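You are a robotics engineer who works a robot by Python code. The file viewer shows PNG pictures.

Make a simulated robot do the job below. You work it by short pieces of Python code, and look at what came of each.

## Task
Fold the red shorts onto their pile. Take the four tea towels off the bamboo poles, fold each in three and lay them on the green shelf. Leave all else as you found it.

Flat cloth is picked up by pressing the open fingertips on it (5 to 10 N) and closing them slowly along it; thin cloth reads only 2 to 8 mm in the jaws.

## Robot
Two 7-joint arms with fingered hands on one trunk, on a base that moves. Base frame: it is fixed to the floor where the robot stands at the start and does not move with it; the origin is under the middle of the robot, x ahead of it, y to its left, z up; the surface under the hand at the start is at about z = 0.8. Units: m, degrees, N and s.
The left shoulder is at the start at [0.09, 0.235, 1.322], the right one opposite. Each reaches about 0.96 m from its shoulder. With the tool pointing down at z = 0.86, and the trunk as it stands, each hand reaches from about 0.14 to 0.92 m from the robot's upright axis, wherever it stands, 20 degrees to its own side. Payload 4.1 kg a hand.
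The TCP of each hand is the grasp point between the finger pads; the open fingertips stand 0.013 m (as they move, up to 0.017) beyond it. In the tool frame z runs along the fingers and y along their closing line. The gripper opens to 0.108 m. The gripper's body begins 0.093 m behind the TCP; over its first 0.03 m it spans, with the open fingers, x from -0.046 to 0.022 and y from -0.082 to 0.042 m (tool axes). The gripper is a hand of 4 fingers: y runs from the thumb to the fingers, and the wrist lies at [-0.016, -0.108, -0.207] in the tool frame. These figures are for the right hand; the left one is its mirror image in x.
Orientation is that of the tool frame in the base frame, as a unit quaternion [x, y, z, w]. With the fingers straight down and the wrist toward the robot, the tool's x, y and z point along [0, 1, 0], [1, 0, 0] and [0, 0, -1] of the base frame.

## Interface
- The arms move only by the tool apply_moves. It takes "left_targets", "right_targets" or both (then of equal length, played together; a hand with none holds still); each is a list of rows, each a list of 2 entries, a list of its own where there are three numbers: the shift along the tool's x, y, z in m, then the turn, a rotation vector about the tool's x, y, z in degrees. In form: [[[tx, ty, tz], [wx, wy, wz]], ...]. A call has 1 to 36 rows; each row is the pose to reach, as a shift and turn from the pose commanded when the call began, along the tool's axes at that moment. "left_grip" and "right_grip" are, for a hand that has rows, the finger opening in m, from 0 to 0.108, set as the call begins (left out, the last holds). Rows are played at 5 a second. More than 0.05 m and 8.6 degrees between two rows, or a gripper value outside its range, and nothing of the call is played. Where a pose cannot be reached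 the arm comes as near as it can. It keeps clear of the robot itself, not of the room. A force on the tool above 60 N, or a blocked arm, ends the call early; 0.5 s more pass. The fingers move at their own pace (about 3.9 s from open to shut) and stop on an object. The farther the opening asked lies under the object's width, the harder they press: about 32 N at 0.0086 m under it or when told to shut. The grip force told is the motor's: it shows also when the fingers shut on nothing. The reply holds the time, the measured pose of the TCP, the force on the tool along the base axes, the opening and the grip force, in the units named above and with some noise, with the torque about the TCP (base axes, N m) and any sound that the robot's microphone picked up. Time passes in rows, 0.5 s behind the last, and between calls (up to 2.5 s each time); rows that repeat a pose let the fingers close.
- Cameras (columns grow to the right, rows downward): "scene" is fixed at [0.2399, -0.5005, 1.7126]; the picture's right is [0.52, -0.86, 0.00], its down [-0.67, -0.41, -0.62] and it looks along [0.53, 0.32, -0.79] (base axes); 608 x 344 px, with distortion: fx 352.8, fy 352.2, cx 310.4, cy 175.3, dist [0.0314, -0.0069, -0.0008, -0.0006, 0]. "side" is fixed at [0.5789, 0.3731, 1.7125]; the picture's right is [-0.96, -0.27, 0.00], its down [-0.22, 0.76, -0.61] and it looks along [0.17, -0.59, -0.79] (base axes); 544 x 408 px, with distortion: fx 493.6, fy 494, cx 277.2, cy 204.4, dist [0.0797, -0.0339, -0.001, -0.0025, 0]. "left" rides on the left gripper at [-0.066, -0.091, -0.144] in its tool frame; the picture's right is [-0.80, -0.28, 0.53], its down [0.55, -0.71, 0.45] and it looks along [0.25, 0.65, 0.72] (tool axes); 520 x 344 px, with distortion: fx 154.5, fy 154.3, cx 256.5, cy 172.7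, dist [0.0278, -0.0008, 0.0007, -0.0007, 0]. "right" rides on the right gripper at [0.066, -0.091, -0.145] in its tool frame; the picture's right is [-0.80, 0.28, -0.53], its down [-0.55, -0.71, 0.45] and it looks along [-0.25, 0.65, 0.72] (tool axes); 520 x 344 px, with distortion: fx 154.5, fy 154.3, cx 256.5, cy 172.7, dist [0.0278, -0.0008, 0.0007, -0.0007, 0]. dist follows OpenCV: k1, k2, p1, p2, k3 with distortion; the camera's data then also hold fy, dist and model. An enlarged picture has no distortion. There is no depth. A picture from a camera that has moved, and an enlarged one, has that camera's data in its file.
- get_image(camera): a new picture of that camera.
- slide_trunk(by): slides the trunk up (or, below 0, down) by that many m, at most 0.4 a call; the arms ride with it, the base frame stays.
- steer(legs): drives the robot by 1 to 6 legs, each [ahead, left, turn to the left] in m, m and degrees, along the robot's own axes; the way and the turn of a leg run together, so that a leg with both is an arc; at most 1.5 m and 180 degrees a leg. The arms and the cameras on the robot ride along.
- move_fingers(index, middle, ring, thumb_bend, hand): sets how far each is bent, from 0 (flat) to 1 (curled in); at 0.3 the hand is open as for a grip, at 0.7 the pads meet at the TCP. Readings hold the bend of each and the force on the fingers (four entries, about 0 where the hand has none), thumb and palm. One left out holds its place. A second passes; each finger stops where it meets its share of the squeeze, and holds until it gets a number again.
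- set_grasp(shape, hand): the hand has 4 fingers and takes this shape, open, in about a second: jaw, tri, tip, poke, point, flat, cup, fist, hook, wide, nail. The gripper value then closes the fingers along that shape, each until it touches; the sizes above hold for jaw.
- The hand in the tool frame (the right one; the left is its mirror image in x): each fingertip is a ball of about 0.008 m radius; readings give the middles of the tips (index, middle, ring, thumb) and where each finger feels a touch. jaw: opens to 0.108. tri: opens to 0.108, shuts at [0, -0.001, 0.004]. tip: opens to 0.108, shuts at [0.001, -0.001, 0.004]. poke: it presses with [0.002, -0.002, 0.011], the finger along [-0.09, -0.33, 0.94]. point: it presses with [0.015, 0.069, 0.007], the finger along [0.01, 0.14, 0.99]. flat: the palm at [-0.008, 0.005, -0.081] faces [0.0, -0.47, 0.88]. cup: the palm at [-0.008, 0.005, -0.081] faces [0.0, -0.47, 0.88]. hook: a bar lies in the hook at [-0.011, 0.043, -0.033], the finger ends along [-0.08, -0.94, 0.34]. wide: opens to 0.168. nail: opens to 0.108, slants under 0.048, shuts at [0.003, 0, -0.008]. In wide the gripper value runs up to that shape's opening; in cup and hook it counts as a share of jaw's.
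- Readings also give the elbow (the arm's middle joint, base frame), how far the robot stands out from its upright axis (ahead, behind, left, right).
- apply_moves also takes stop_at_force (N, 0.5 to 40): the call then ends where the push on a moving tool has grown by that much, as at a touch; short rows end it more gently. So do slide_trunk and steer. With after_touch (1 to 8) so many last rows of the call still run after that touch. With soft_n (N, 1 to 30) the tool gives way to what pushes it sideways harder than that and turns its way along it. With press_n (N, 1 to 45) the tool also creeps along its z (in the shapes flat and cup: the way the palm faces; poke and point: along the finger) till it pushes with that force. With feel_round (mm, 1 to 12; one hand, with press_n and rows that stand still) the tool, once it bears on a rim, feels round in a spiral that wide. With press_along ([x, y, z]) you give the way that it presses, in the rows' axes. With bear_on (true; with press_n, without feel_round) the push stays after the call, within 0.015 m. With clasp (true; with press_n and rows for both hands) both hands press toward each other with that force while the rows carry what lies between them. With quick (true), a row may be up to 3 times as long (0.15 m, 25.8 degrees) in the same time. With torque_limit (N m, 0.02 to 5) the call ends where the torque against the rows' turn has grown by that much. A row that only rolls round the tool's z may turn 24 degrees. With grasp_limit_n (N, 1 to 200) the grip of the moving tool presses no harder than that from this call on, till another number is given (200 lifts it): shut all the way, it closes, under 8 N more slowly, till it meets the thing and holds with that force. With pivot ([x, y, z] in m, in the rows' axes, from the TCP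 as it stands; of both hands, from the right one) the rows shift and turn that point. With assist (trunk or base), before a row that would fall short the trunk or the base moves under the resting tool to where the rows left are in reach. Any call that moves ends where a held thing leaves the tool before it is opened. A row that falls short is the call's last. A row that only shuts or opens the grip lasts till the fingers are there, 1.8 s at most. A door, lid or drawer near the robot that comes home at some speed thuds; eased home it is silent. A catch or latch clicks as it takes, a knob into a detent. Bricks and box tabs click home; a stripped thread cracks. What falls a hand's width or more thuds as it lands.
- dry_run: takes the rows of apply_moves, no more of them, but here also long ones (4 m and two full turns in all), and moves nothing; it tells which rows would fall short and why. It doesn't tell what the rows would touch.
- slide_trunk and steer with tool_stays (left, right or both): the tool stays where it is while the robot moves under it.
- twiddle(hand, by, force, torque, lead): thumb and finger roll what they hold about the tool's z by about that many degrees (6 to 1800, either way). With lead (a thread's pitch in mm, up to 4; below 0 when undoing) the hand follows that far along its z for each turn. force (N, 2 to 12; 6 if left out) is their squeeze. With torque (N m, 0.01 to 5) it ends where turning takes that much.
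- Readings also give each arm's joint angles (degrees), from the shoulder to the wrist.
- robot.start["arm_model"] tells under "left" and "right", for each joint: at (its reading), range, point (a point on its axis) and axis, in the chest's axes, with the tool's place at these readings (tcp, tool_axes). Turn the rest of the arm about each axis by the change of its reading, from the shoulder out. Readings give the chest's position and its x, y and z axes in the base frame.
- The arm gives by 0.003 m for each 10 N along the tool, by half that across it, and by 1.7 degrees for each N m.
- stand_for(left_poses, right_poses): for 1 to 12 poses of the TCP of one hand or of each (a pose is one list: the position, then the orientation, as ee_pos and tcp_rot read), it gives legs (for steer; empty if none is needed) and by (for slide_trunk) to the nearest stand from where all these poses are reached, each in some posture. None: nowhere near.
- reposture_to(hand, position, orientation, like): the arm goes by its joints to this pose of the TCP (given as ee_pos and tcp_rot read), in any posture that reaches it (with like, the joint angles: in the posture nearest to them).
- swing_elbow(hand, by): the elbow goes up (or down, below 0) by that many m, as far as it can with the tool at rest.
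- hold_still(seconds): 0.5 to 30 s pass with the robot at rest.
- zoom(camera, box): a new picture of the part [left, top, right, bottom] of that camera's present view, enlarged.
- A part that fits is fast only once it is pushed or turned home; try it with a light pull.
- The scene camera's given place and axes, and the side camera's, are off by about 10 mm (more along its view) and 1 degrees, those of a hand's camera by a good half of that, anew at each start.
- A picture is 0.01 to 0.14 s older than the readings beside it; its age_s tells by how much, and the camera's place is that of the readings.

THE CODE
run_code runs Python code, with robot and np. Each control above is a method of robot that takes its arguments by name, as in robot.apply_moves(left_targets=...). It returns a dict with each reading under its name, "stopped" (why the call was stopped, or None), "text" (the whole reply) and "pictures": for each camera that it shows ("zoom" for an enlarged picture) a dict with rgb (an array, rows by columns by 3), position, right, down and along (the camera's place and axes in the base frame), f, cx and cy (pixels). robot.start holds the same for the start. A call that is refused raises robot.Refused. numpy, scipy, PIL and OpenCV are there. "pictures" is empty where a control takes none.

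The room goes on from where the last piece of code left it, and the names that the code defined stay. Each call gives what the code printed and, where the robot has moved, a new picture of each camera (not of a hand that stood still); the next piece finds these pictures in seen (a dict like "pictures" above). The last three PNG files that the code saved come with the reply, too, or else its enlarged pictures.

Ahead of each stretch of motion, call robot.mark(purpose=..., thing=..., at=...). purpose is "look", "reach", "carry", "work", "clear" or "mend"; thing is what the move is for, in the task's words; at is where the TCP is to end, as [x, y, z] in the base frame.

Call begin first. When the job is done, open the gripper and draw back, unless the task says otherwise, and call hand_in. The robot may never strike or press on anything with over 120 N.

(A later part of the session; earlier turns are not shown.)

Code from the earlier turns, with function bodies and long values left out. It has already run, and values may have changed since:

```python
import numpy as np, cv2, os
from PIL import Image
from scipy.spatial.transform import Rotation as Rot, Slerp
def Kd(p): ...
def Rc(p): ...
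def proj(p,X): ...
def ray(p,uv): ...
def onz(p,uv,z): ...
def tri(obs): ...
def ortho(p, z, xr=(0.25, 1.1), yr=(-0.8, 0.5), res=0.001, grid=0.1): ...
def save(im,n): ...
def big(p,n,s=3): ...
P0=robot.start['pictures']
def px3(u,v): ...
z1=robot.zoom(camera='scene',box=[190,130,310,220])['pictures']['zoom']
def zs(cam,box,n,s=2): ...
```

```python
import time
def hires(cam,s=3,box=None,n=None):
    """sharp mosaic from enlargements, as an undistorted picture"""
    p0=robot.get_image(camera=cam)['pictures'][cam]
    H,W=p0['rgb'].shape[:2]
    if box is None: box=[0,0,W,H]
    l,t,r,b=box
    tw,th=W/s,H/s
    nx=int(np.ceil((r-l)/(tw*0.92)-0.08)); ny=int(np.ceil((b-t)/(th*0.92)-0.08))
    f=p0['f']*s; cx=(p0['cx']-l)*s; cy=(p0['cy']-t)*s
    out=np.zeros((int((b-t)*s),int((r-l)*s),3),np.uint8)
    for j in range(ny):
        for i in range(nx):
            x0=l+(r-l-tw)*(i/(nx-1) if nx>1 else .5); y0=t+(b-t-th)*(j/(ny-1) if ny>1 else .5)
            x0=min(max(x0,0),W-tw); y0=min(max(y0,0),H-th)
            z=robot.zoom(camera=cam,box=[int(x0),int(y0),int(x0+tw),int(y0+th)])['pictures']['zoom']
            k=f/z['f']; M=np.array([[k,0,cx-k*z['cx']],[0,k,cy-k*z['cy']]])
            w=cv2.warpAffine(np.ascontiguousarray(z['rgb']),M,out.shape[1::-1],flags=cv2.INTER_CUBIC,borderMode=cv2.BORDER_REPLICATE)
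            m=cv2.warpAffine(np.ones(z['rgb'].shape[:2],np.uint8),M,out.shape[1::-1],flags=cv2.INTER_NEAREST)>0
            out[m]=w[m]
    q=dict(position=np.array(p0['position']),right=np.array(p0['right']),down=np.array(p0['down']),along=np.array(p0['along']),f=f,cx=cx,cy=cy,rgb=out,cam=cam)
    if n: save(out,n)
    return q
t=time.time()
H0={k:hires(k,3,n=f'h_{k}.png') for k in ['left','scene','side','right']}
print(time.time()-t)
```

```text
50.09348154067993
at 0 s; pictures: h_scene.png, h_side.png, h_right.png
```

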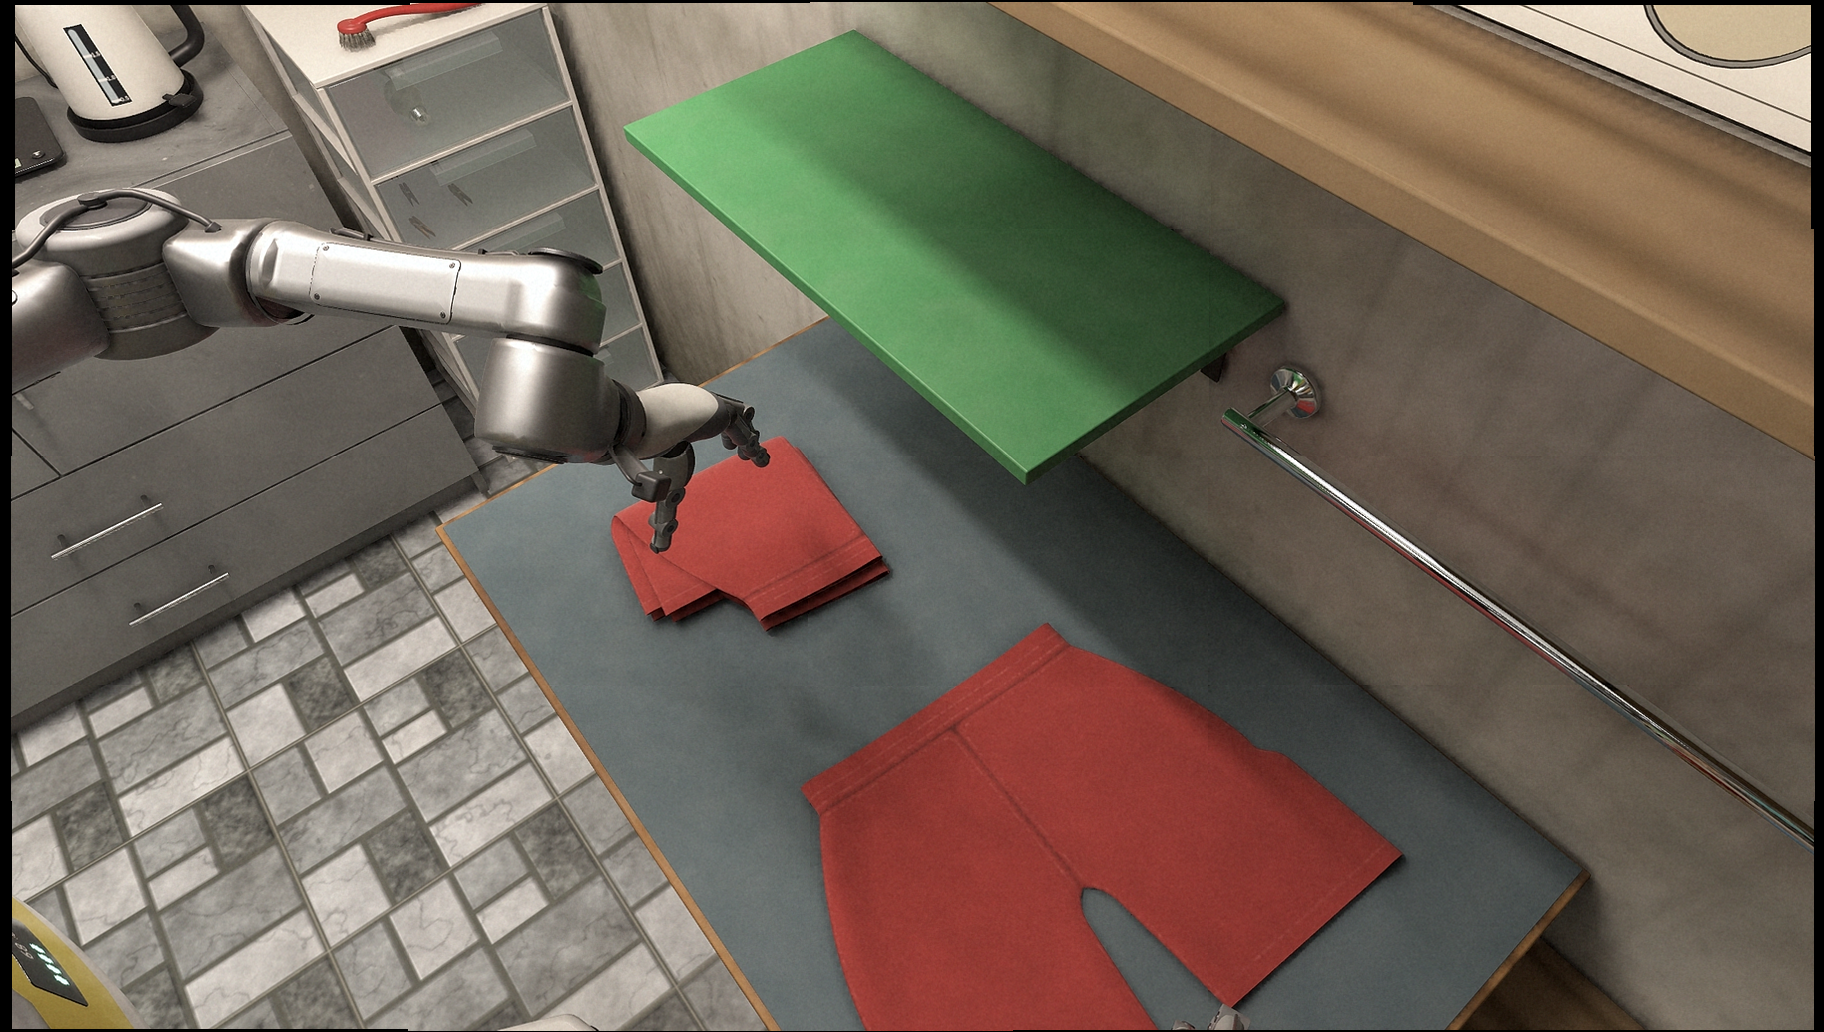

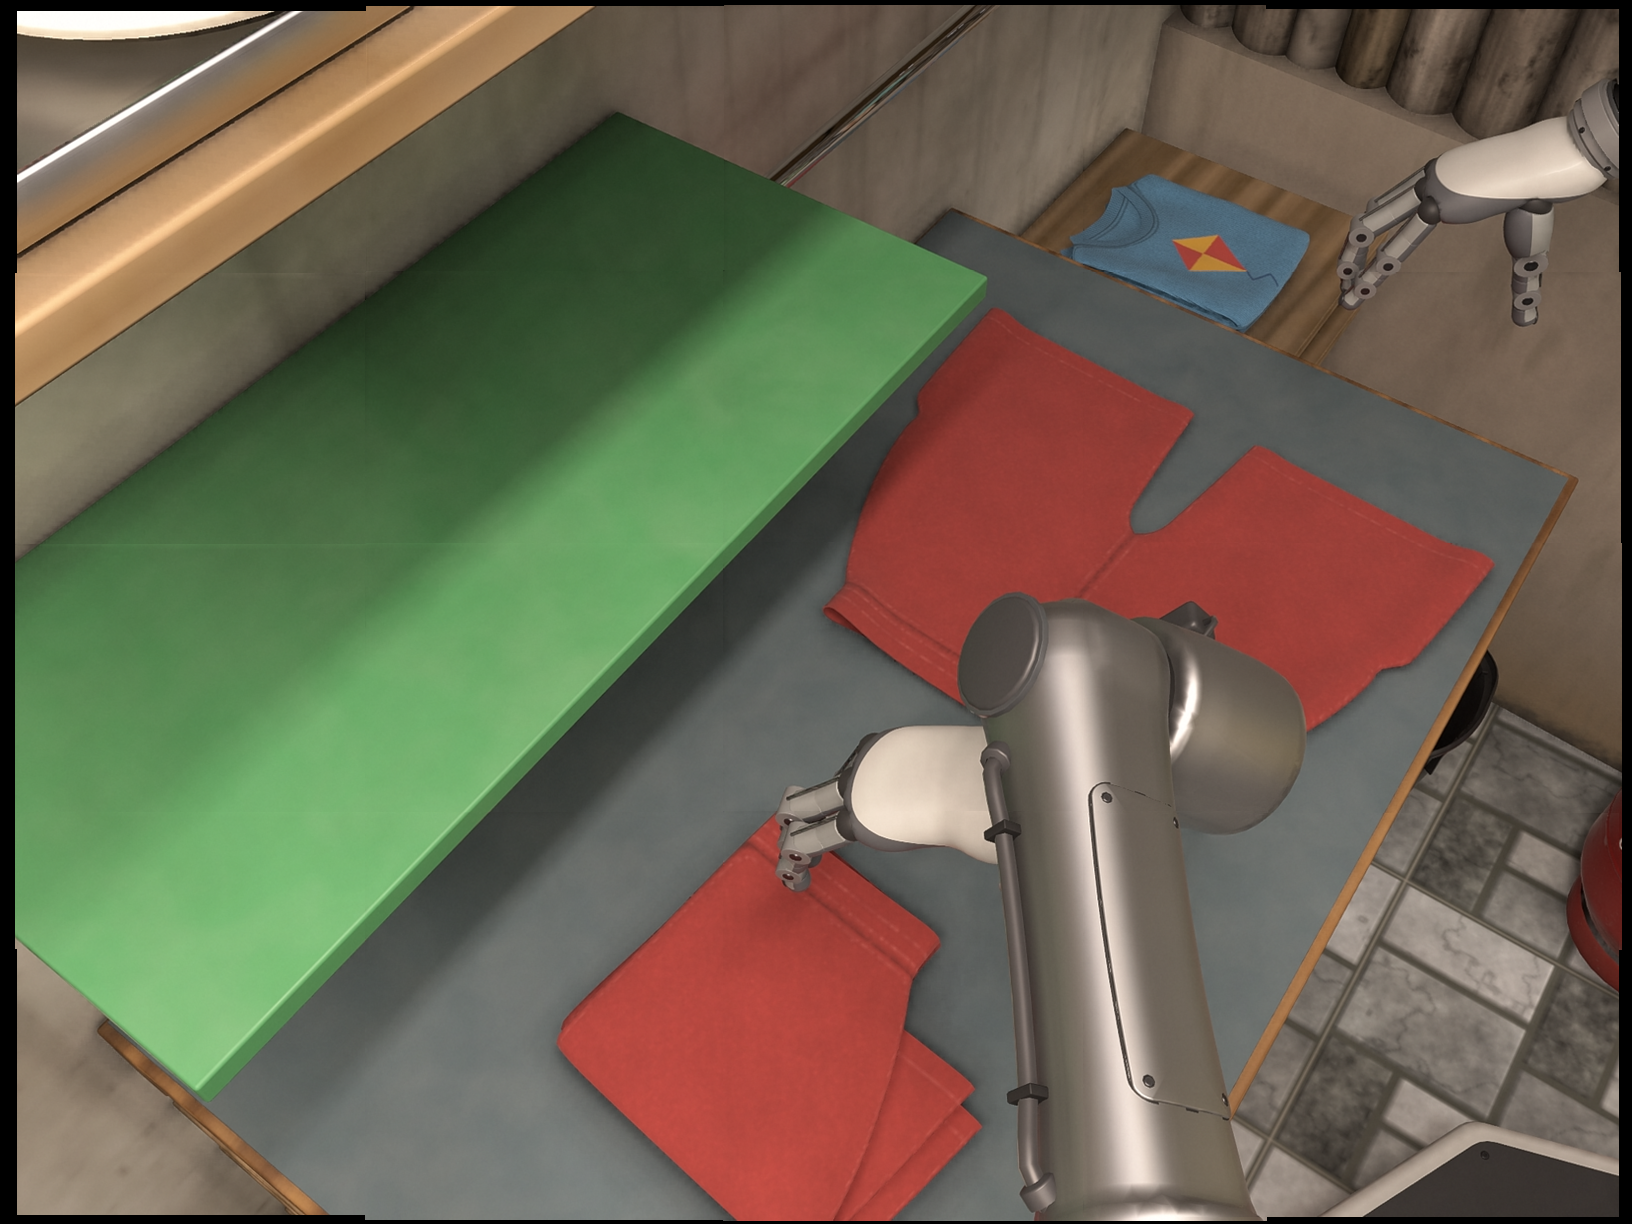

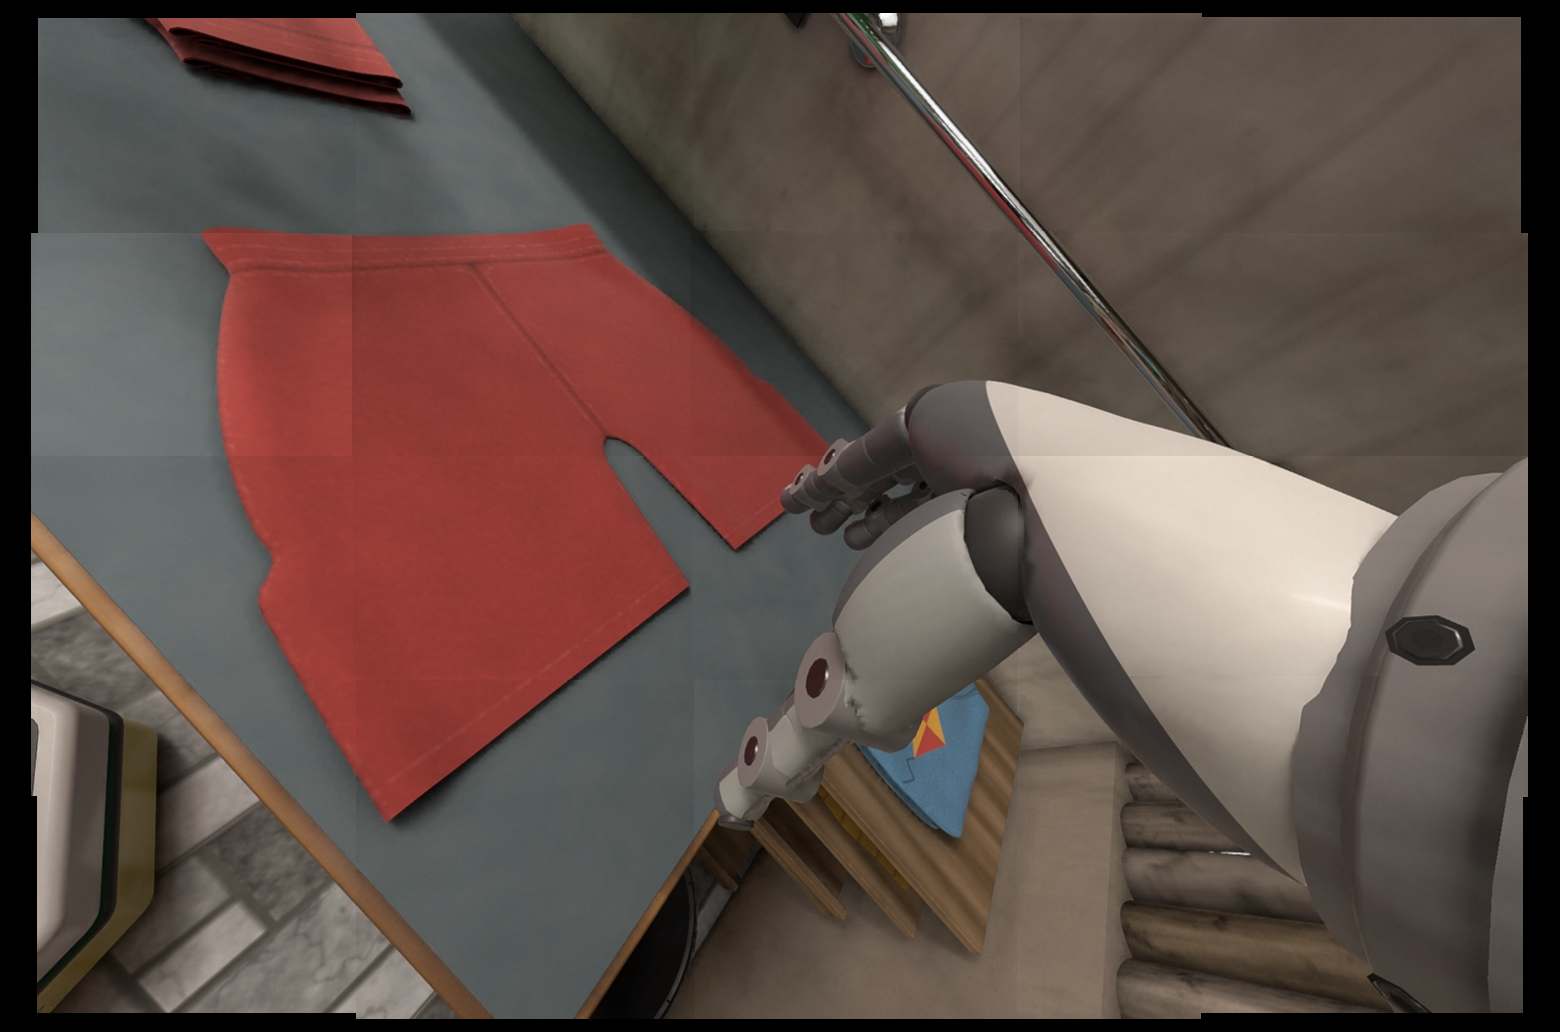

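View /workdir/runs/start0/h_left.png

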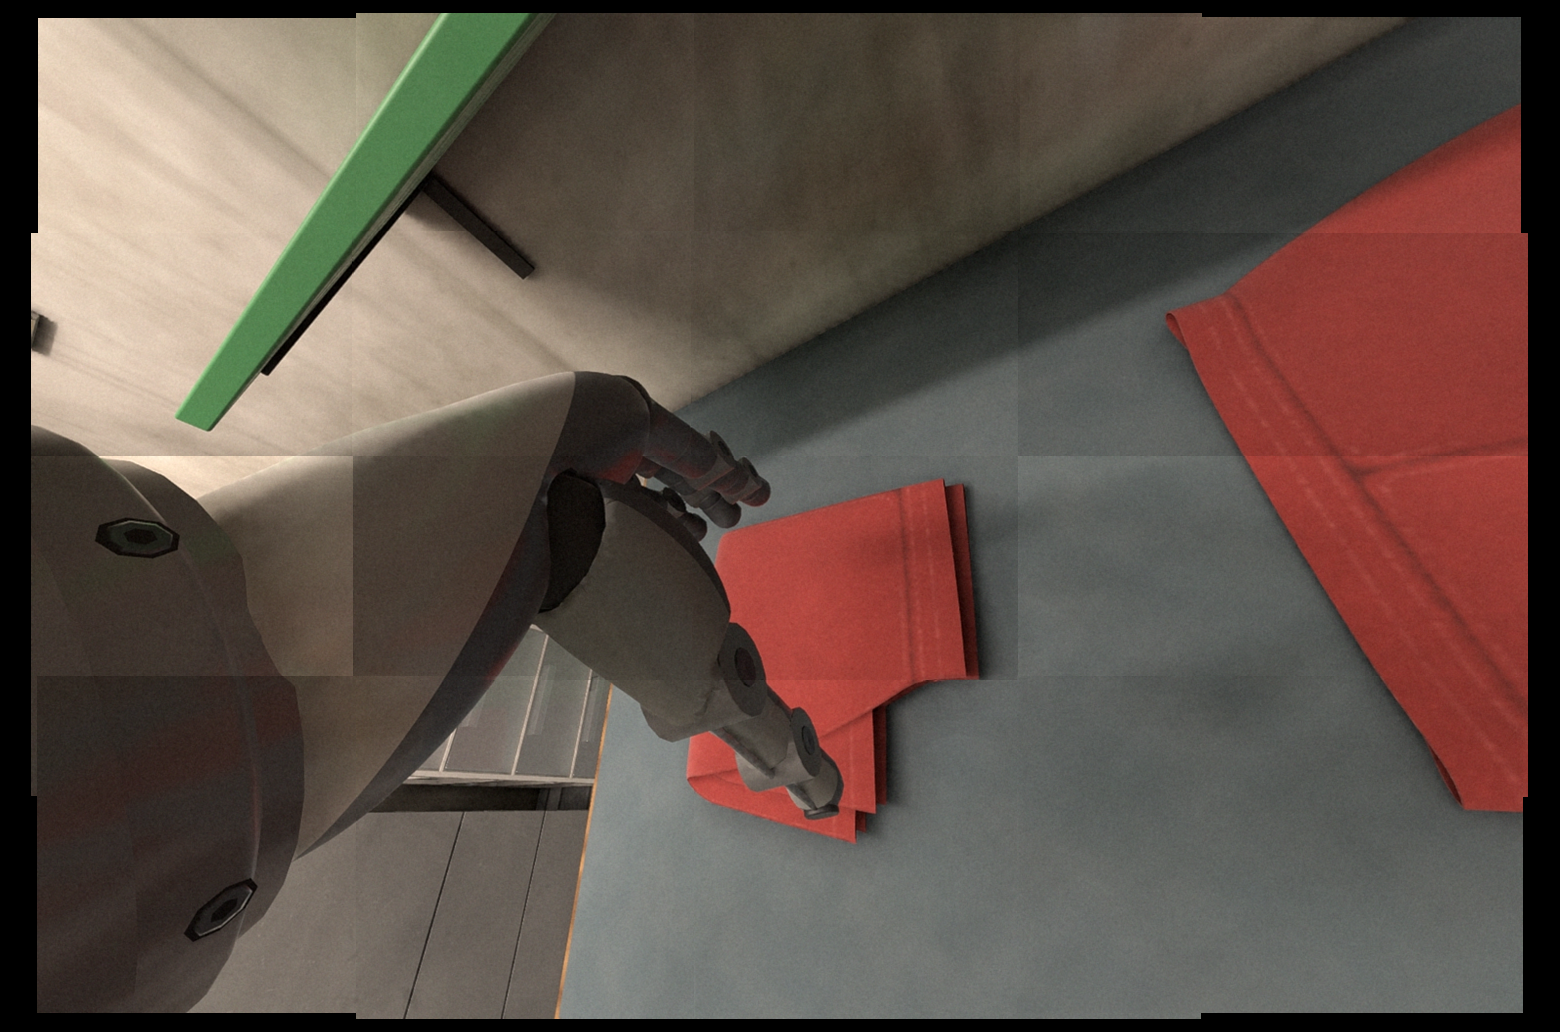

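```python
from scipy.optimize import least_squares
S=robot.start
def pose(r,h): return np.array(r[h+'_ee_pos'],float),Rot.from_quat(r[h+'_tcp_rot'])
def tips(r,h):
    p,R=pose(r,h); return p+R.apply(np.array(r[h+'_fingertips']))
TL,TR=tips(S,'left'),tips(S,'right')
known=[('left',(756,490),TL[0]),('left',(726,513),TL[1]),('left',(694,527),TL[2]),('left',(820,797),TL[3]),
 ('right',(795,499),TR[0]),('right',(825,519),TR[1]),('right',(858,535),TR[2]),('right',(737,808),TR[3]),
 ('scene',(761,459),TL[0]),('scene',(660,543),TL[3]),('side',(797,881),TL[2]),('side',(1524,315),TR[3])]
pts={'waist far':dict(scene=(1047,623),side=(824,610),right=(588,225),left=(1167,316)),
'waist near':dict(scene=(802,787),right=(201,232),left=(1465,809)),
'crotch':dict(scene=(1086,887),side=(1139,535),right=(609,436)),
'seam':dict(scene=(953,729),right=(471,265),left=(1357,476)),
'hem far out':dict(scene=(1404,855),side=(995,308)),
'hem far in':dict(scene=(1233,1007),side=(1194,411),right=(736,550)),
'hem near in':dict(side=(1256,446),right=(689,586)),
'hem near out':dict(side=(1494,563),right=(389,822)),
'pile wf':dict(scene=(882,556),left=(943,479),right=(402,82)),
'pile wn':dict(scene=(761,620),left=(967,678),right=(169,32),side=(941,940)),
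'pile h1':dict(scene=(666,615),left=(875,813),side=(975,1087)),
'pile h2':dict(scene=(647,615),left=(855,843),side=(981,1126)),
'shelf fr':dict(scene=(1026,473),side=(987,278)),
'shelf fl':dict(scene=(624,128),side=(197,1090),left=(176,416)),
'shelf br':dict(scene=(1284,303),side=(617,113)),
'table br':dict(scene=(1590,875),side=(952,209))}
cams=['scene','side','left','right']
def adj(p,c):
    R=Rot.from_rotvec(c[3:]).as_matrix()@Rc(p)   # correction in camera axes
    q=dict(p); q['right'],q['down'],q['along']=R; q['position']=np.array(p['position'])+c[:3]@Rc(p); return q
X0=np.array([tri([(H0[k],np.array(uv,float)) for k,uv in o.items()])[0] for o in pts.values()])
def res(x):
    C={k:adj(H0[k],x[6*i:6*i+6]) for i,k in enumerate(cams)}; X=x[24:].reshape(-1,3); r=[]
    for i,k in enumerate(cams):
        s=1 if i<2 else .55
        r+=list(x[6*i:6*i+3]/(np.array([.007,.007,.012])*s))+list(x[6*i+3:6*i+6]/(np.radians(.8)*s))
    for k,uv,P in known: r+=list((proj(C[k],P)[0]-uv)/4)
    for P,o in zip(X,pts.values()):
        for k,uv in o.items(): r+=list((proj(C[k],P)[0]-uv)/1.5)
    return np.array(r)
sol=least_squares(res,np.r_[np.zeros(24),X0.ravel()],loss='soft_l1')
COR={k:sol.x[6*i:6*i+6] for i,k in enumerate(cams)}
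for k in cams: print(k,COR[k][:3],np.degrees(COR[k][3:]))
PT=dict(zip(pts,sol.x[24:].reshape(-1,3)))
for k,v in PT.items(): print(k,v)
print(np.round(res(sol.x),1))
C0={k:adj(H0[k],COR[k]) for k in cams}
for k,uv in [('scene',(436,528)),('scene',(770,1031)),('side',(1578,480)),('side',(1237,1115)),('side',(97,1030)),('side',(952,209)),('right',(31,540)),('right',(467,1018))]:
    print(k,uv,onz(C0[k],[uv],0.8))
```

```text
scene [-0.0064 -0.0023 -0.0036] [ 0.3645  0.9338 -0.4665]
side [0.0011 0.0008 0.0002] [ 0.4697  0.508  -0.0248]
left [-0.0026  0.0024  0.0038] [-0.0263  0.025  -0.0864]
right [-0.0011 -0.0002  0.0028] [-0.2213  0.2855  0.2225]
waist far [ 0.7794 -0.2816  0.8124]
waist near [ 0.5111 -0.1716  0.8086]
crotch [ 0.5624 -0.4333  0.8025]
seam [ 0.6345 -0.2588  0.8038]
hem far out [ 0.7279 -0.6576  0.8079]
hem far in [ 0.5361 -0.5772  0.8046]
hem near in [ 0.4808 -0.5535  0.8027]
hem near out [ 0.2875 -0.4742  0.8052]
pile wf [ 0.7597 -0.0982  0.822 ]
pile wn [ 0.6298 -0.0376  0.8222]
pile h1 [0.5872 0.0495 0.8214]
pile h2 [0.5786 0.0698 0.8166]
shelf fr [ 0.6807 -0.2918  1.1493]
shelf fl [0.8725 0.2513 1.1465]
shelf br [ 0.944  -0.3853  1.149 ]
table br [ 0.8009 -0.803   0.7938]
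[-0.9 -0.3 -0.3  0.5  1.2 -0.6  0.2  0.1  0.   0.6  0.6 -0.  -0.7  0.6  0.6 -0.1  0.1 -0.2 -0.3 -0.1  0.4 -0.5  0.6  0.5 -0.1  1.  -0.4  0.3 -0.8  1.1 -0.2
 -1.4 -0.   0.2  0.6  0.6  0.6  0.9 -0.8 -2.2 -0.3  0.4  0.3  0.1  0.8 -0.3  0.6 -0.5 -0.7 -0.4  0.1 -0.   0.7  0.2  0.1  0.1  0.3 -0.2 -0.1  0.1  0.   0.
 -0.5  0.7 -1.6 -2.6 -0.9  0.1  0.2 -0.6  0.1  0.1  0.1  0.3 -0.2  0.2 -0.2 -0.2 -0.1  0.4  0.1  0.8  1.  -0.6 -0.1 -0.1 -0.1  0.   0.1  0.   0.  -0.  -0.
 -0.3  0.1 -0.  -0.1  0.1 -0.1  0.6  0.3 -0.5 -0.2 -0.1 -0.3  0.2  0.4 -0.2 -0.   0.1  0.1  0.1 -0.3 -0.   0.1 -0.2  0.1  0.   0.2 -0.3  0.2  0.2  0.1  0.6
 -0.1 -0.1 -0.1  0.   0.2 -0.3  0.1  0.2  0.1 -0.2  0.2  0.2]
scene (436, 528) [[0.5535 0.3572 0.8   ]]
scene (770, 1031) [[ 0.3305 -0.2675  0.8   ]]
side (1578, 480) [[ 0.2211 -0.589   0.8   ]]
side (1237, 1115) [[0.4292 0.0146 0.8   ]]
side (97, 1030) [[1.135  0.1598 0.8   ]]
side (952, 209) [[ 0.7997 -0.7954  0.8   ]]
right (31, 540) [[ 0.3306 -0.2788  0.8   ]]
right (467, 1018) [[ 0.2358 -0.5519  0.8   ]]
at 0 s; pictures: none, as the robot has not moved
```

```python
TH=np.radians(-19.4)
RT=Rot.from_euler('z',TH)       # table frame (u into the table, v to the left) -> base
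def B(p): return RT.apply(np.array(p,float))
def T(p): return RT.inv().apply(np.array(p,float))
def fix(p,cam=None):
    """corrected camera, expressed in the table frame"""
    q=adj(p,COR[cam or p['cam']])
    for k in ('position','right','down','along'): q[k]=T(q[k])
    return q
CT={k:fix(H0[k]) for k in cams}
for k,v in PT.items(): print(k,T(v))
for k,uv,z in [('side',(1570,910),0.05),('side',(1620,990),0.0),('side',(1495,705),0),('side',(1622,770),0),('side',(1495,670),.3),('side',(1478,1122),.3),('side',(1478,1122),.4),('side',(1345,1217),.3),('side',(1620,1160),.3),('right',(157,730),.2),('right',(155,890),.2),('right',(110,710),.3),('scene',(487,497),0),('scene',(10,730),0),('scene',(665,385),0)]:
    print(k,uv,z,onz(CT[k],[uv],z), B(onz(CT[k],[uv],z)))
# arm model
AM=S['arm_model']
def fk(h,q):
    m=AM[h]; R=np.eye(3); t=np.zeros(3); P=[];A=[]
    for i in range(7):
        p=np.array(m['point'][i]); a=np.array(m['axis'][i]); a=a/np.linalg.norm(a)
        P.append(R@p+t); A.append(R@a)
        Ri=Rot.from_rotvec(a*np.radians(q[i]-m['at'][i])).as_matrix()
        t=R@(p-Ri@p)+t; R=R@Ri
    return R@np.array(m['tcp'])+t, R@np.array(m['tool_axes']).T, np.array(P),np.array(A)
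print(fk('left',S['left_joint angles'])[0]+S['chest position'])
a=ortho(CT['scene'],0.805,(0.35,1.05),(-0.52,0.55),0.0008,0.05); b=ortho(CT['side'],0.805,(0.35,1.05),(-0.52,0.55),0.0008,0.05)
save(a,'a.png');save(b,'b.png')
```

```text
waist far [ 0.8287 -0.0067  0.8124]
waist near [0.5391 0.0079 0.8086]
crotch [ 0.6744 -0.2219  0.8025]
seam [ 0.6844 -0.0333  0.8038]
hem far out [ 0.905  -0.3785  0.8079]
hem far in [ 0.6974 -0.3664  0.8046]
hem near in [ 0.6374 -0.3624  0.8027]
hem near out [ 0.4287 -0.3518  0.8052]
pile wf [0.7492 0.1597 0.822 ]
pile wn [0.6065 0.1738 0.8222]
pile h1 [0.5374 0.2417 0.8214]
pile h2 [0.5225 0.258  0.8166]
shelf fr [ 0.7389 -0.0491  1.1493]
shelf fl [0.7394 0.5268 1.1465]
shelf br [ 1.0184 -0.0498  1.149 ]
table br [ 1.0221 -0.4914  0.7938]
side (1570, 910) 0.05 [[ 0.1638 -0.6234  0.05  ]] [[-0.0526 -0.6424  0.05  ]]
side (1620, 990) 0.0 [[ 0.0714 -0.5891 -0.    ]] [[-0.1284 -0.5794 -0.    ]]
side (1495, 705) 0 [[ 0.3436 -0.9034  0.    ]] [[ 0.0241 -0.9662  0.    ]]
side (1622, 770) 0 [[ 0.1679 -0.8999 -0.    ]] [[-0.1405 -0.9046 -0.    ]]
side (1495, 670) 0.3 [[ 0.3747 -0.6968  0.3   ]] [[ 0.1219 -0.7817  0.3   ]]
side (1478, 1122) 0.3 [[ 0.1999 -0.1819  0.3   ]] [[ 0.1281 -0.238   0.3   ]]
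side (1478, 1122) 0.4 [[ 0.2156 -0.1305  0.4   ]] [[ 0.16   -0.1947  0.4   ]]
side (1345, 1217) 0.3 [[ 0.267  -0.0287  0.3   ]] [[ 0.2423 -0.1157  0.3   ]]
side (1620, 1160) 0.3 [[ 0.0795 -0.2241  0.3   ]] [[ 0.0005 -0.2378  0.3   ]]
right (157, 730) 0.2 [[ 0.3087 -0.0652  0.2   ]] [[ 0.2695 -0.164   0.2   ]]
right (155, 890) 0.2 [[ 0.2332 -0.2248  0.2   ]] [[ 0.1453 -0.2895  0.2   ]]
right (110, 710) 0.3 [[ 0.3088 -0.0529  0.3   ]] [[ 0.2737 -0.1525  0.3   ]]
scene (487, 497) 0 [[0.5351 1.3234 0.    ]] [[0.9443 1.0705 0.    ]]
scene (10, 730) 0 [[-0.3714  1.3736 -0.    ]] [[ 0.1059  1.419  -0.    ]]
scene (665, 385) 0 [[0.9961 1.3697 0.    ]] [[1.3945 0.9611 0.    ]]
[ 0.6371 -0.0028  0.9895]
at 0 s; pictures: a.png, b.png
```

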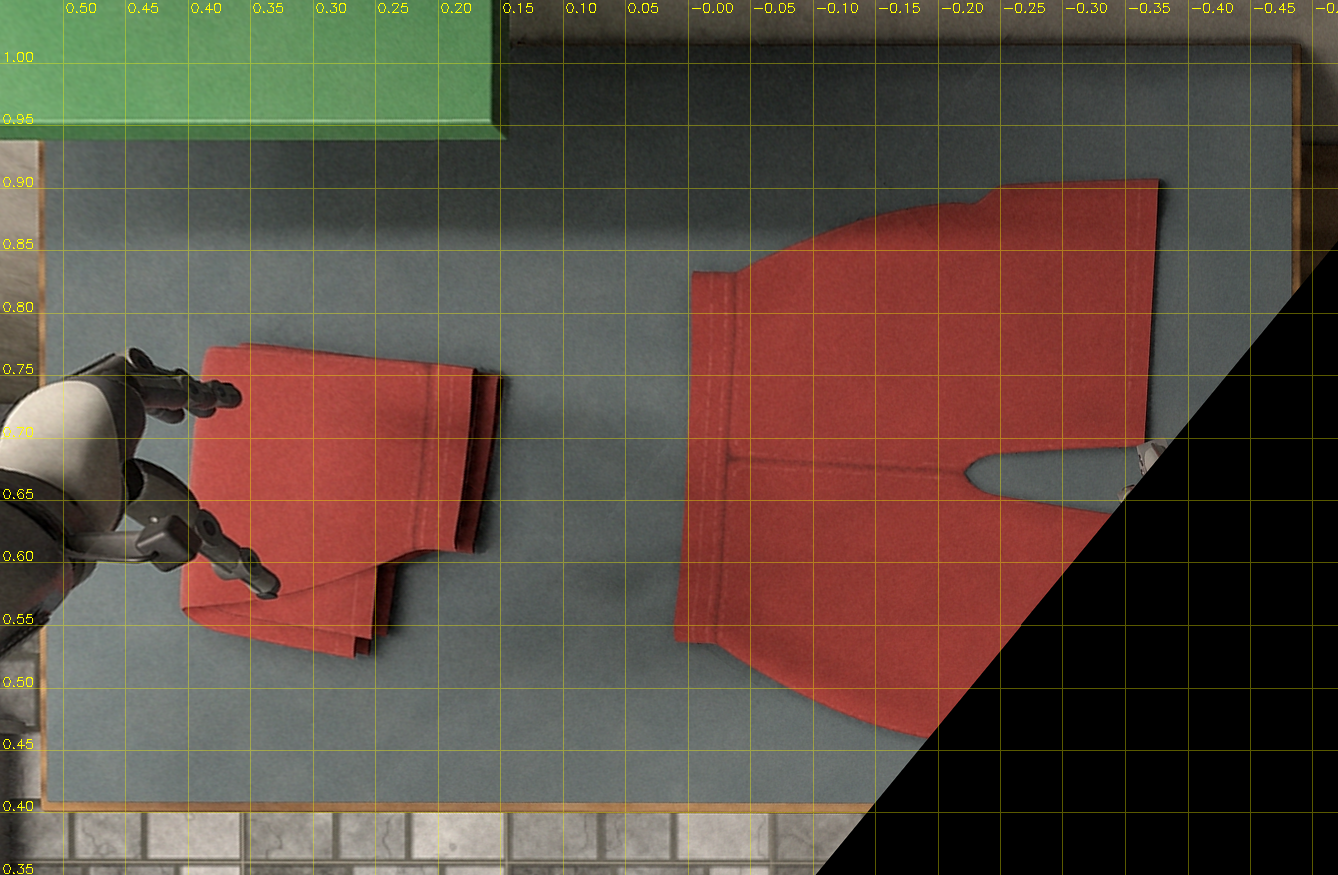

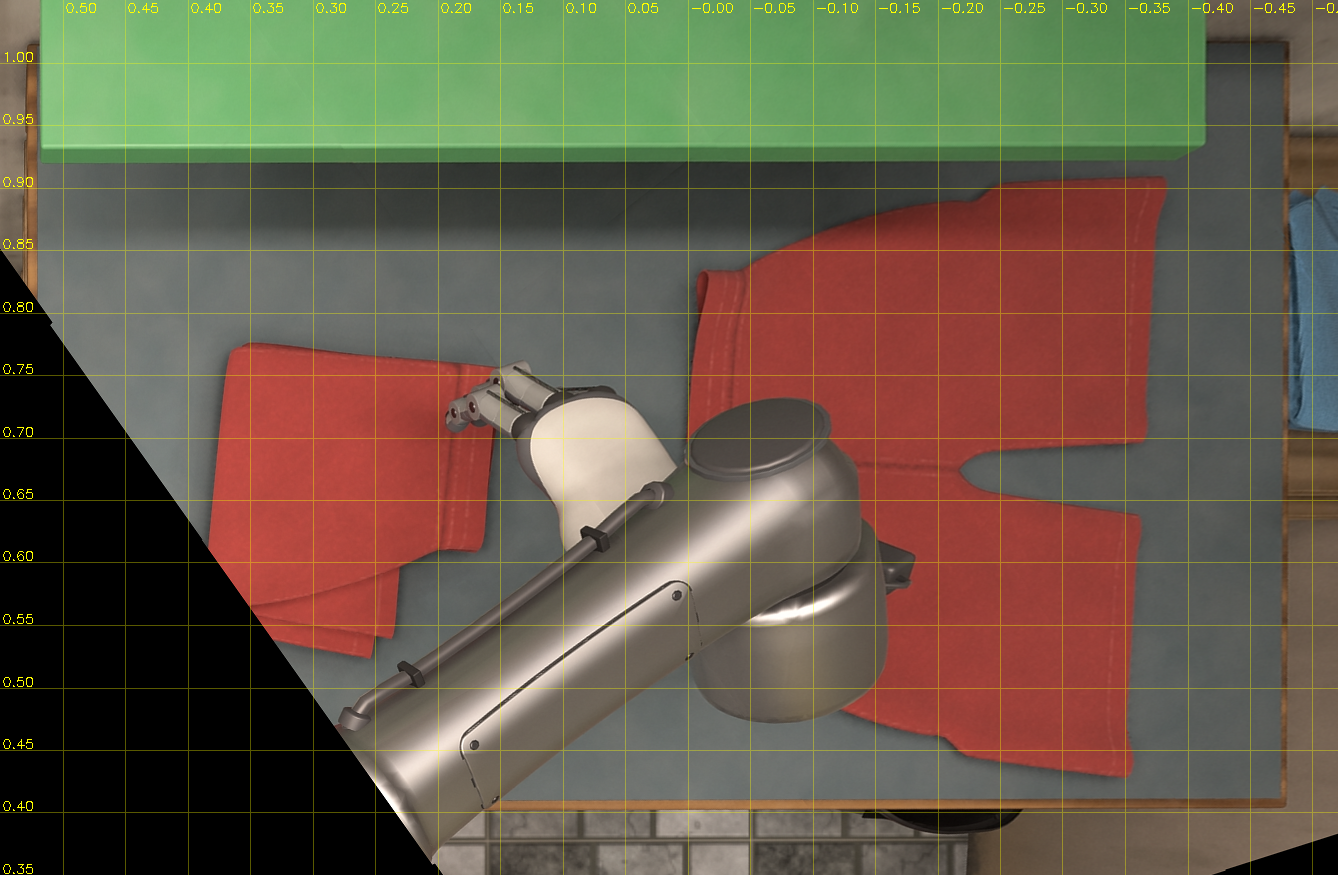

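```python
def ori(yaw=0,pitch=0,roll=0):
    """tool down, fingers on the far side; yaw about the vertical, pitch>0 swings the fingers ahead, roll about the closing line"""
    R0=Rot.from_matrix(np.array([[0,1,0],[1,0,0],[0,0,-1.]]).T)
    return Rot.from_euler('z',yaw,degrees=True)*Rot.from_euler('y',-pitch,degrees=True)*R0*Rot.from_euler('y',roll,degrees=True)
def chest(st): return np.array([st[0],st[1],st[3]]),Rot.from_euler('z',st[2],degrees=True)   # st = u,v,heading,chest z
def ik(h,p,R,st,q0,elb=None,it=60,mid=0.0):
    c,Rch=chest(st); pl=Rch.inv().apply(np.array(p)-c); Rl=(Rch.inv()*R).as_matrix()
    rg=np.array(AM[h]['range']); q=np.array(q0,float)
    for _ in range(it):
        t,Rm,P,A=fk(h,q); e=np.r_[pl-t,0.3*Rot.from_matrix(Rl@Rm.T).as_rotvec()]
        J=np.vstack([np.cross(A,t-P).T,0.3*A.T])
        Ji=J.T@np.linalg.inv(J@J.T+1e-4*np.eye(6)); dq=Ji@e; N=np.eye(7)-np.linalg.pinv(J)@J
        if elb is not None:
            Je=np.zeros(7); Je[:3]=np.cross(A[:3],P[3]-P[:3])[:,2]; g=N@Je
            dq+=g*(elb-st[3]-P[3][2])/(g@Je+2e-3)
        if mid: dq+=-mid*N@(((q-rg.mean(1))/(np.ptp(rg,axis=1)/2))**3)
        dq*=min(1,0.25/(np.abs(dq).max()+1e-9))
        q=np.clip(q+np.degrees(dq),rg[:,0]+2,rg[:,1]-2)
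        if np.abs(dq).max()<2e-4: break
    t,Rm,P,A=fk(h,q); return q,np.linalg.norm(pl-t),np.degrees(np.linalg.norm(Rot.from_matrix(Rl@Rm.T).as_rotvec()))
def spheres(h,q,st):
    t,Rm,P,A=fk(h,q); c,Rch=chest(st); m=1 if h=='right' else -1
    W=P[5]; F=P[4]+A[4]*((W-P[4])@A[4]); o=(F-W)/np.linalg.norm(F-W)
    hd=(P[6]-W)/np.linalg.norm(P[6]-W)
    L=[(P[1]+(P[3]-P[1])*s,.06,'upper') for s in (.3,.55,.8)]+[(P[3],.075,'elbow')]
    L+=[(P[4]+(F-P[4])*s,.045,'fore') for s in (0,.25,.5,.75)]+[(F+o*.01,.052,'cap'),(W,.06,'wrist'),(W-hd*.015,.06,'wrist'),(W+hd*.04,.052,'wrist')]
    for pt,r,n in [((0.066*m,-.091,-.145),.028,'cam'),((-.012*m,-.04,-.115),.04,'palm'),((-.012*m,0,-.085),.04,'palm'),((-.01*m,.03,-.06),.033,'knuckle'),((0,-.04,-.06),.02,'thumb')]:
        L.append((t+Rm@np.array(pt),r,n))
    return [(c+Rch.apply(a),r,n) for a,r,n in L]
BOX={'shelf':([.738,-.05,1.12],[1.02,.53,1.15]),'table':([.403,-.485,.76],[1.02,.522,.80]),'wall':([1.018,-2,0],[2,2,3]),'side':([-2,-2,0],[2,-.86,3]),
     'brk':([.78,-.02,1.105],[1.02,.04,1.125]),'rail':([.93,-.9,1.0],[1.02,-.08,1.12]),'upshelf':([.80,-.9,1.42],[1.02,.9,1.5])}
def clear(h,q,st,boxes=None):
    out=(9,)
    for a,r,n in spheres(h,q,st):
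        for k in (boxes or BOX):
            lo,hi=BOX[k]; d=np.linalg.norm(np.maximum(np.maximum(np.array(lo)-a,a-np.array(hi)),0))-r
            if d<out[0]: out=(round(d,3),n,k)
    return out
def stance(r):
    c=T(r['chest position']); return (c[0],c[1],r['robot x, y, heading'][2]+19.4,c[2])
# check the model against the picture
im=CT['side']['rgb'].copy(); im2=CT['scene']['rgb'].copy()
for h in('left','right'):
  for a,r,n in spheres(h,S[h+'_joint angles'],stance(S)):
    for I,k in((im,'side'),(im2,'scene')):
        uv=proj(CT[k],a)[0]
        if np.all(np.isfinite(uv)): cv2.circle(I,tuple(int(x) for x in uv),int(r*CT[k]['f']/((a-CT[k]['position'])@CT[k]['along'])),(0,255,255),1)
save(im2[100:700,:1000],'a.png')
print('upper shelf',tri([(CT['scene'],np.array((1400.,232)))]*1+[(CT['side'],np.array((300.,205)))]))
for k,uvs in [('scene',[(985,2),(1812,455)]),('side',[(15,403),(592,5)])]:
    for z in(1.35,1.4,1.45,1.5): print(k,z,onz(CT[k],uvs,z).ravel())
print('rail',tri([(CT['scene'],np.array((1296.,392))),(CT['right'],np.array((872.,28)))]))
for st in [(0.08,-0.12,0,1.308),(0.08,-0.12,0,1.2),(0.04,-0.12,0,1.25)]:
  print(st)
  for h,p in [('left',(0.82,-0.03,0.81)),('right',(0.89,-0.35,0.81))]:
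    for e in (1.0,1.05,1.1,1.15,1.2,1.25):
        q,ep,er=ik(h,p,ori(-3),st,S[h+'_joint angles'],elb=e,it=150); print(h,e,np.round(q),round(ep,3),round(er,1),np.round(spheres(h,q,st)[3][0],2),clear(h,q,st,['shelf','brk','rail','side']))
```

```text
upper shelf (array([1.3179, 0.0176, 1.0112]), [22.0, 29.4])
scene 1.35 [ 0.8886  0.1735  1.35    0.8931 -0.3908  1.35  ]
scene 1.4 [ 0.8203  0.0969  1.4     0.8242 -0.3905  1.4   ]
scene 1.45 [ 0.752   0.0203  1.45    0.7553 -0.3902  1.45  ]
scene 1.5 [ 0.6837 -0.0563  1.5     0.6863 -0.3899  1.5   ]
side 1.35 [0.866  0.4105 1.35   0.8675 0.1064 1.35  ]
side 1.4 [0.8045 0.4289 1.4    0.8058 0.1669 1.4   ]
side 1.45 [0.743  0.4474 1.45   0.7441 0.2273 1.45  ]
side 1.5 [0.6815 0.4658 1.5    0.6824 0.2878 1.5   ]
rail (array([ 1.0218, -0.0817,  1.0709]), [2.1, 2.0])
(0.08, -0.12, 0, 1.308)
left 1.0 [  35.    4.   -2.   66. -162.   62. -170.] 0.067 16.7 [0.4  0.12 1.01] (np.float64(0.014), 'wrist', 'shelf')
left 1.05 [  41.   16.  -27.   61. -162.   58. -153.] 0.006 1.4 [0.44 0.18 1.05] (np.float64(0.026), 'cap', 'brk')
left 1.1 [  50.   24.  -48.   59. -151.   53. -139.] 0.0 0.0 [0.47 0.21 1.1 ] (np.float64(0.012), 'cap', 'brk')
left 1.15 [  59.   27.  -68.   57. -141.   47. -127.] 0.0 0.0 [0.5  0.21 1.15] (np.float64(0.003), 'cap', 'brk')
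left 1.2 [  69.   28.  -89.   56. -130.   40. -116.] 0.0 0.0 [0.52 0.2  1.2 ] (np.float64(-0.003), 'cap', 'brk')
left 1.25 [  79.   24. -113.   54. -117.   30. -105.] 0.0 0.0 [0.54 0.16 1.25] (np.float64(-0.014), 'fore', 'shelf')
right 1.0 [ 44.   7.  -9.  45.   4. -51.  20.] 0.0 0.0 [ 0.44 -0.36  1.06] (np.float64(0.07), 'palm', 'rail')
right 1.05 [ 44.   7.  -9.  45.   4. -51.  20.] 0.0 0.0 [ 0.44 -0.36  1.06] (np.float64(0.07), 'palm', 'rail')
right 1.1 [ 49.  26. -57.  52.  30. -45.  50.] 0.0 0.0 [ 0.46 -0.45  1.1 ] (np.float64(0.07), 'palm', 'rail')
right 1.15 [ 58.  32. -83.  55.  40. -37.  67.] 0.0 0.0 [ 0.49 -0.47  1.15] (np.float64(0.07), 'palm', 'rail')
right 1.2 [  68.   33. -109.   56.   46.  -27.   84.] 0.0 0.0 [ 0.51 -0.47  1.2 ] (np.float64(0.07), 'palm', 'rail')
right 1.25 [  79.   26. -145.   54.   38.   -9.  125.] 0.007 0.9 [ 0.54 -0.42  1.25] (np.float64(0.068), 'palm', 'rail')
(0.08, -0.12, 0, 1.2)
left 1.0 [  49.   25.  -36.   73. -153.   70. -144.] 0.0 0.0 [0.47 0.22 1.  ] (np.float64(0.017), 'cap', 'brk')
left 1.05 [  57.   31.  -52.   71. -143.   64. -134.] 0.0 0.0 [0.49 0.24 1.05] (np.float64(0.008), 'cap', 'brk')
left 1.1 [  65.   35.  -67.   70. -135.   58. -126.] 0.0 0.0 [0.51 0.24 1.1 ] (np.float64(0.002), 'cap', 'brk')
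left 1.15 [  74.   36.  -84.   69. -127.   50. -118.] 0.0 0.0 [0.53 0.23 1.15] (np.float64(-0.002), 'cap', 'brk')
left 1.2 [  84.   34. -101.   68. -118.   42. -110.] 0.0 0.0 [0.54 0.21 1.2 ] (np.float64(-0.005), 'cap', 'brk')
left 1.25 [  94.   29. -122.   67. -107.   30. -102.] 0.0 0.0 [0.55 0.16 1.25] (np.float64(-0.015), 'fore', 'shelf')
right 1.0 [ 48.  29. -42.  68.  27. -63.  43.] 0.0 0.0 [ 0.46 -0.48  1.  ] (np.float64(0.07), 'palm', 'rail')
right 1.05 [ 55.  37. -61.  70.  37. -56.  55.] 0.0 0.0 [ 0.48 -0.51  1.05] (np.float64(0.07), 'palm', 'rail')
right 1.1 [ 63.  41. -79.  72.  44. -49.  66.] 0.0 0.0 [ 0.49 -0.52  1.1 ] (np.float64(0.07), 'palm', 'rail')
right 1.15 [ 72.  43. -97.  73.  48. -40.  77.] 0.0 0.0 [ 0.51 -0.52  1.15] (np.float64(0.07), 'palm', 'rail')
right 1.2 [  83.   41. -118.   73.   51.  -30.   90.] 0.0 0.0 [ 0.52 -0.49  1.2 ] (np.float64(0.07), 'palm', 'rail')
right 1.25 [  94.   33. -145.   71.   43.  -13.  120.] 0.013 1.4 [ 0.54 -0.44  1.25] (np.float64(0.066), 'palm', 'rail')
(0.04, -0.12, 0, 1.25)
left 1.0 [  45.   10.  -12.   59. -162.   63. -164.] 0.03 7.2 [0.41 0.14 1.01] (np.float64(0.028), 'wrist', 'shelf')
left 1.05 [  51.   20.  -35.   55. -154.   59. -150.] 0.0 0.0 [0.44 0.18 1.05] (np.float64(0.023), 'cap', 'brk')
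left 1.1 [  60.   26.  -56.   53. -140.   52. -139.] 0.0 0.0 [0.46 0.2  1.1 ] (np.float64(0.012), 'cap', 'brk')
left 1.15 [  69.   28.  -78.   51. -126.   44. -130.] 0.0 0.0 [0.49 0.2  1.15] (np.float64(0.005), 'cap', 'brk')
left 1.2 [  79.   27. -102.   50. -110.   34. -123.] 0.0 0.0 [0.5  0.17 1.2 ] (np.float64(0.0), 'cap', 'brk')
left 1.25 [  90.   19. -136.   49.  -81.   19. -120.] 0.0 0.0 [0.51 0.12 1.25] (np.float64(-0.009), 'fore', 'shelf')
right 1.0 [ 52.  10. -13.  39.  10. -52.  21.] 0.0 0.0 [ 0.44 -0.36  1.05] (np.float64(0.07), 'palm', 'rail')
right 1.05 [ 52.  15. -27.  41.  20. -52.  28.] 0.0 0.0 [ 0.44 -0.39  1.05] (np.float64(0.07), 'palm', 'rail')
right 1.1 [ 60.  28. -68.  48.  44. -43.  50.] 0.0 0.0 [ 0.46 -0.45  1.1 ] (np.float64(0.07), 'palm', 'rail')
right 1.15 [ 69.  31. -96.  50.  57. -33.  63.] 0.0 0.0 [ 0.48 -0.45  1.15] (np.float64(0.07), 'palm', 'rail')
right 1.2 [  79.   29. -126.   52.   69.  -20.   79.] 0.0 0.0 [ 0.5  -0.43  1.2 ] (np.float64(0.07), 'palm', 'rail')
right 1.25 [  87.   22. -145.   53.   70.   -4.  104.] 0.086 11.0 [ 0.51 -0.38  1.24] (np.float64(0.047), 'palm', 'rail')
at 0 s; pictures: a.png
```

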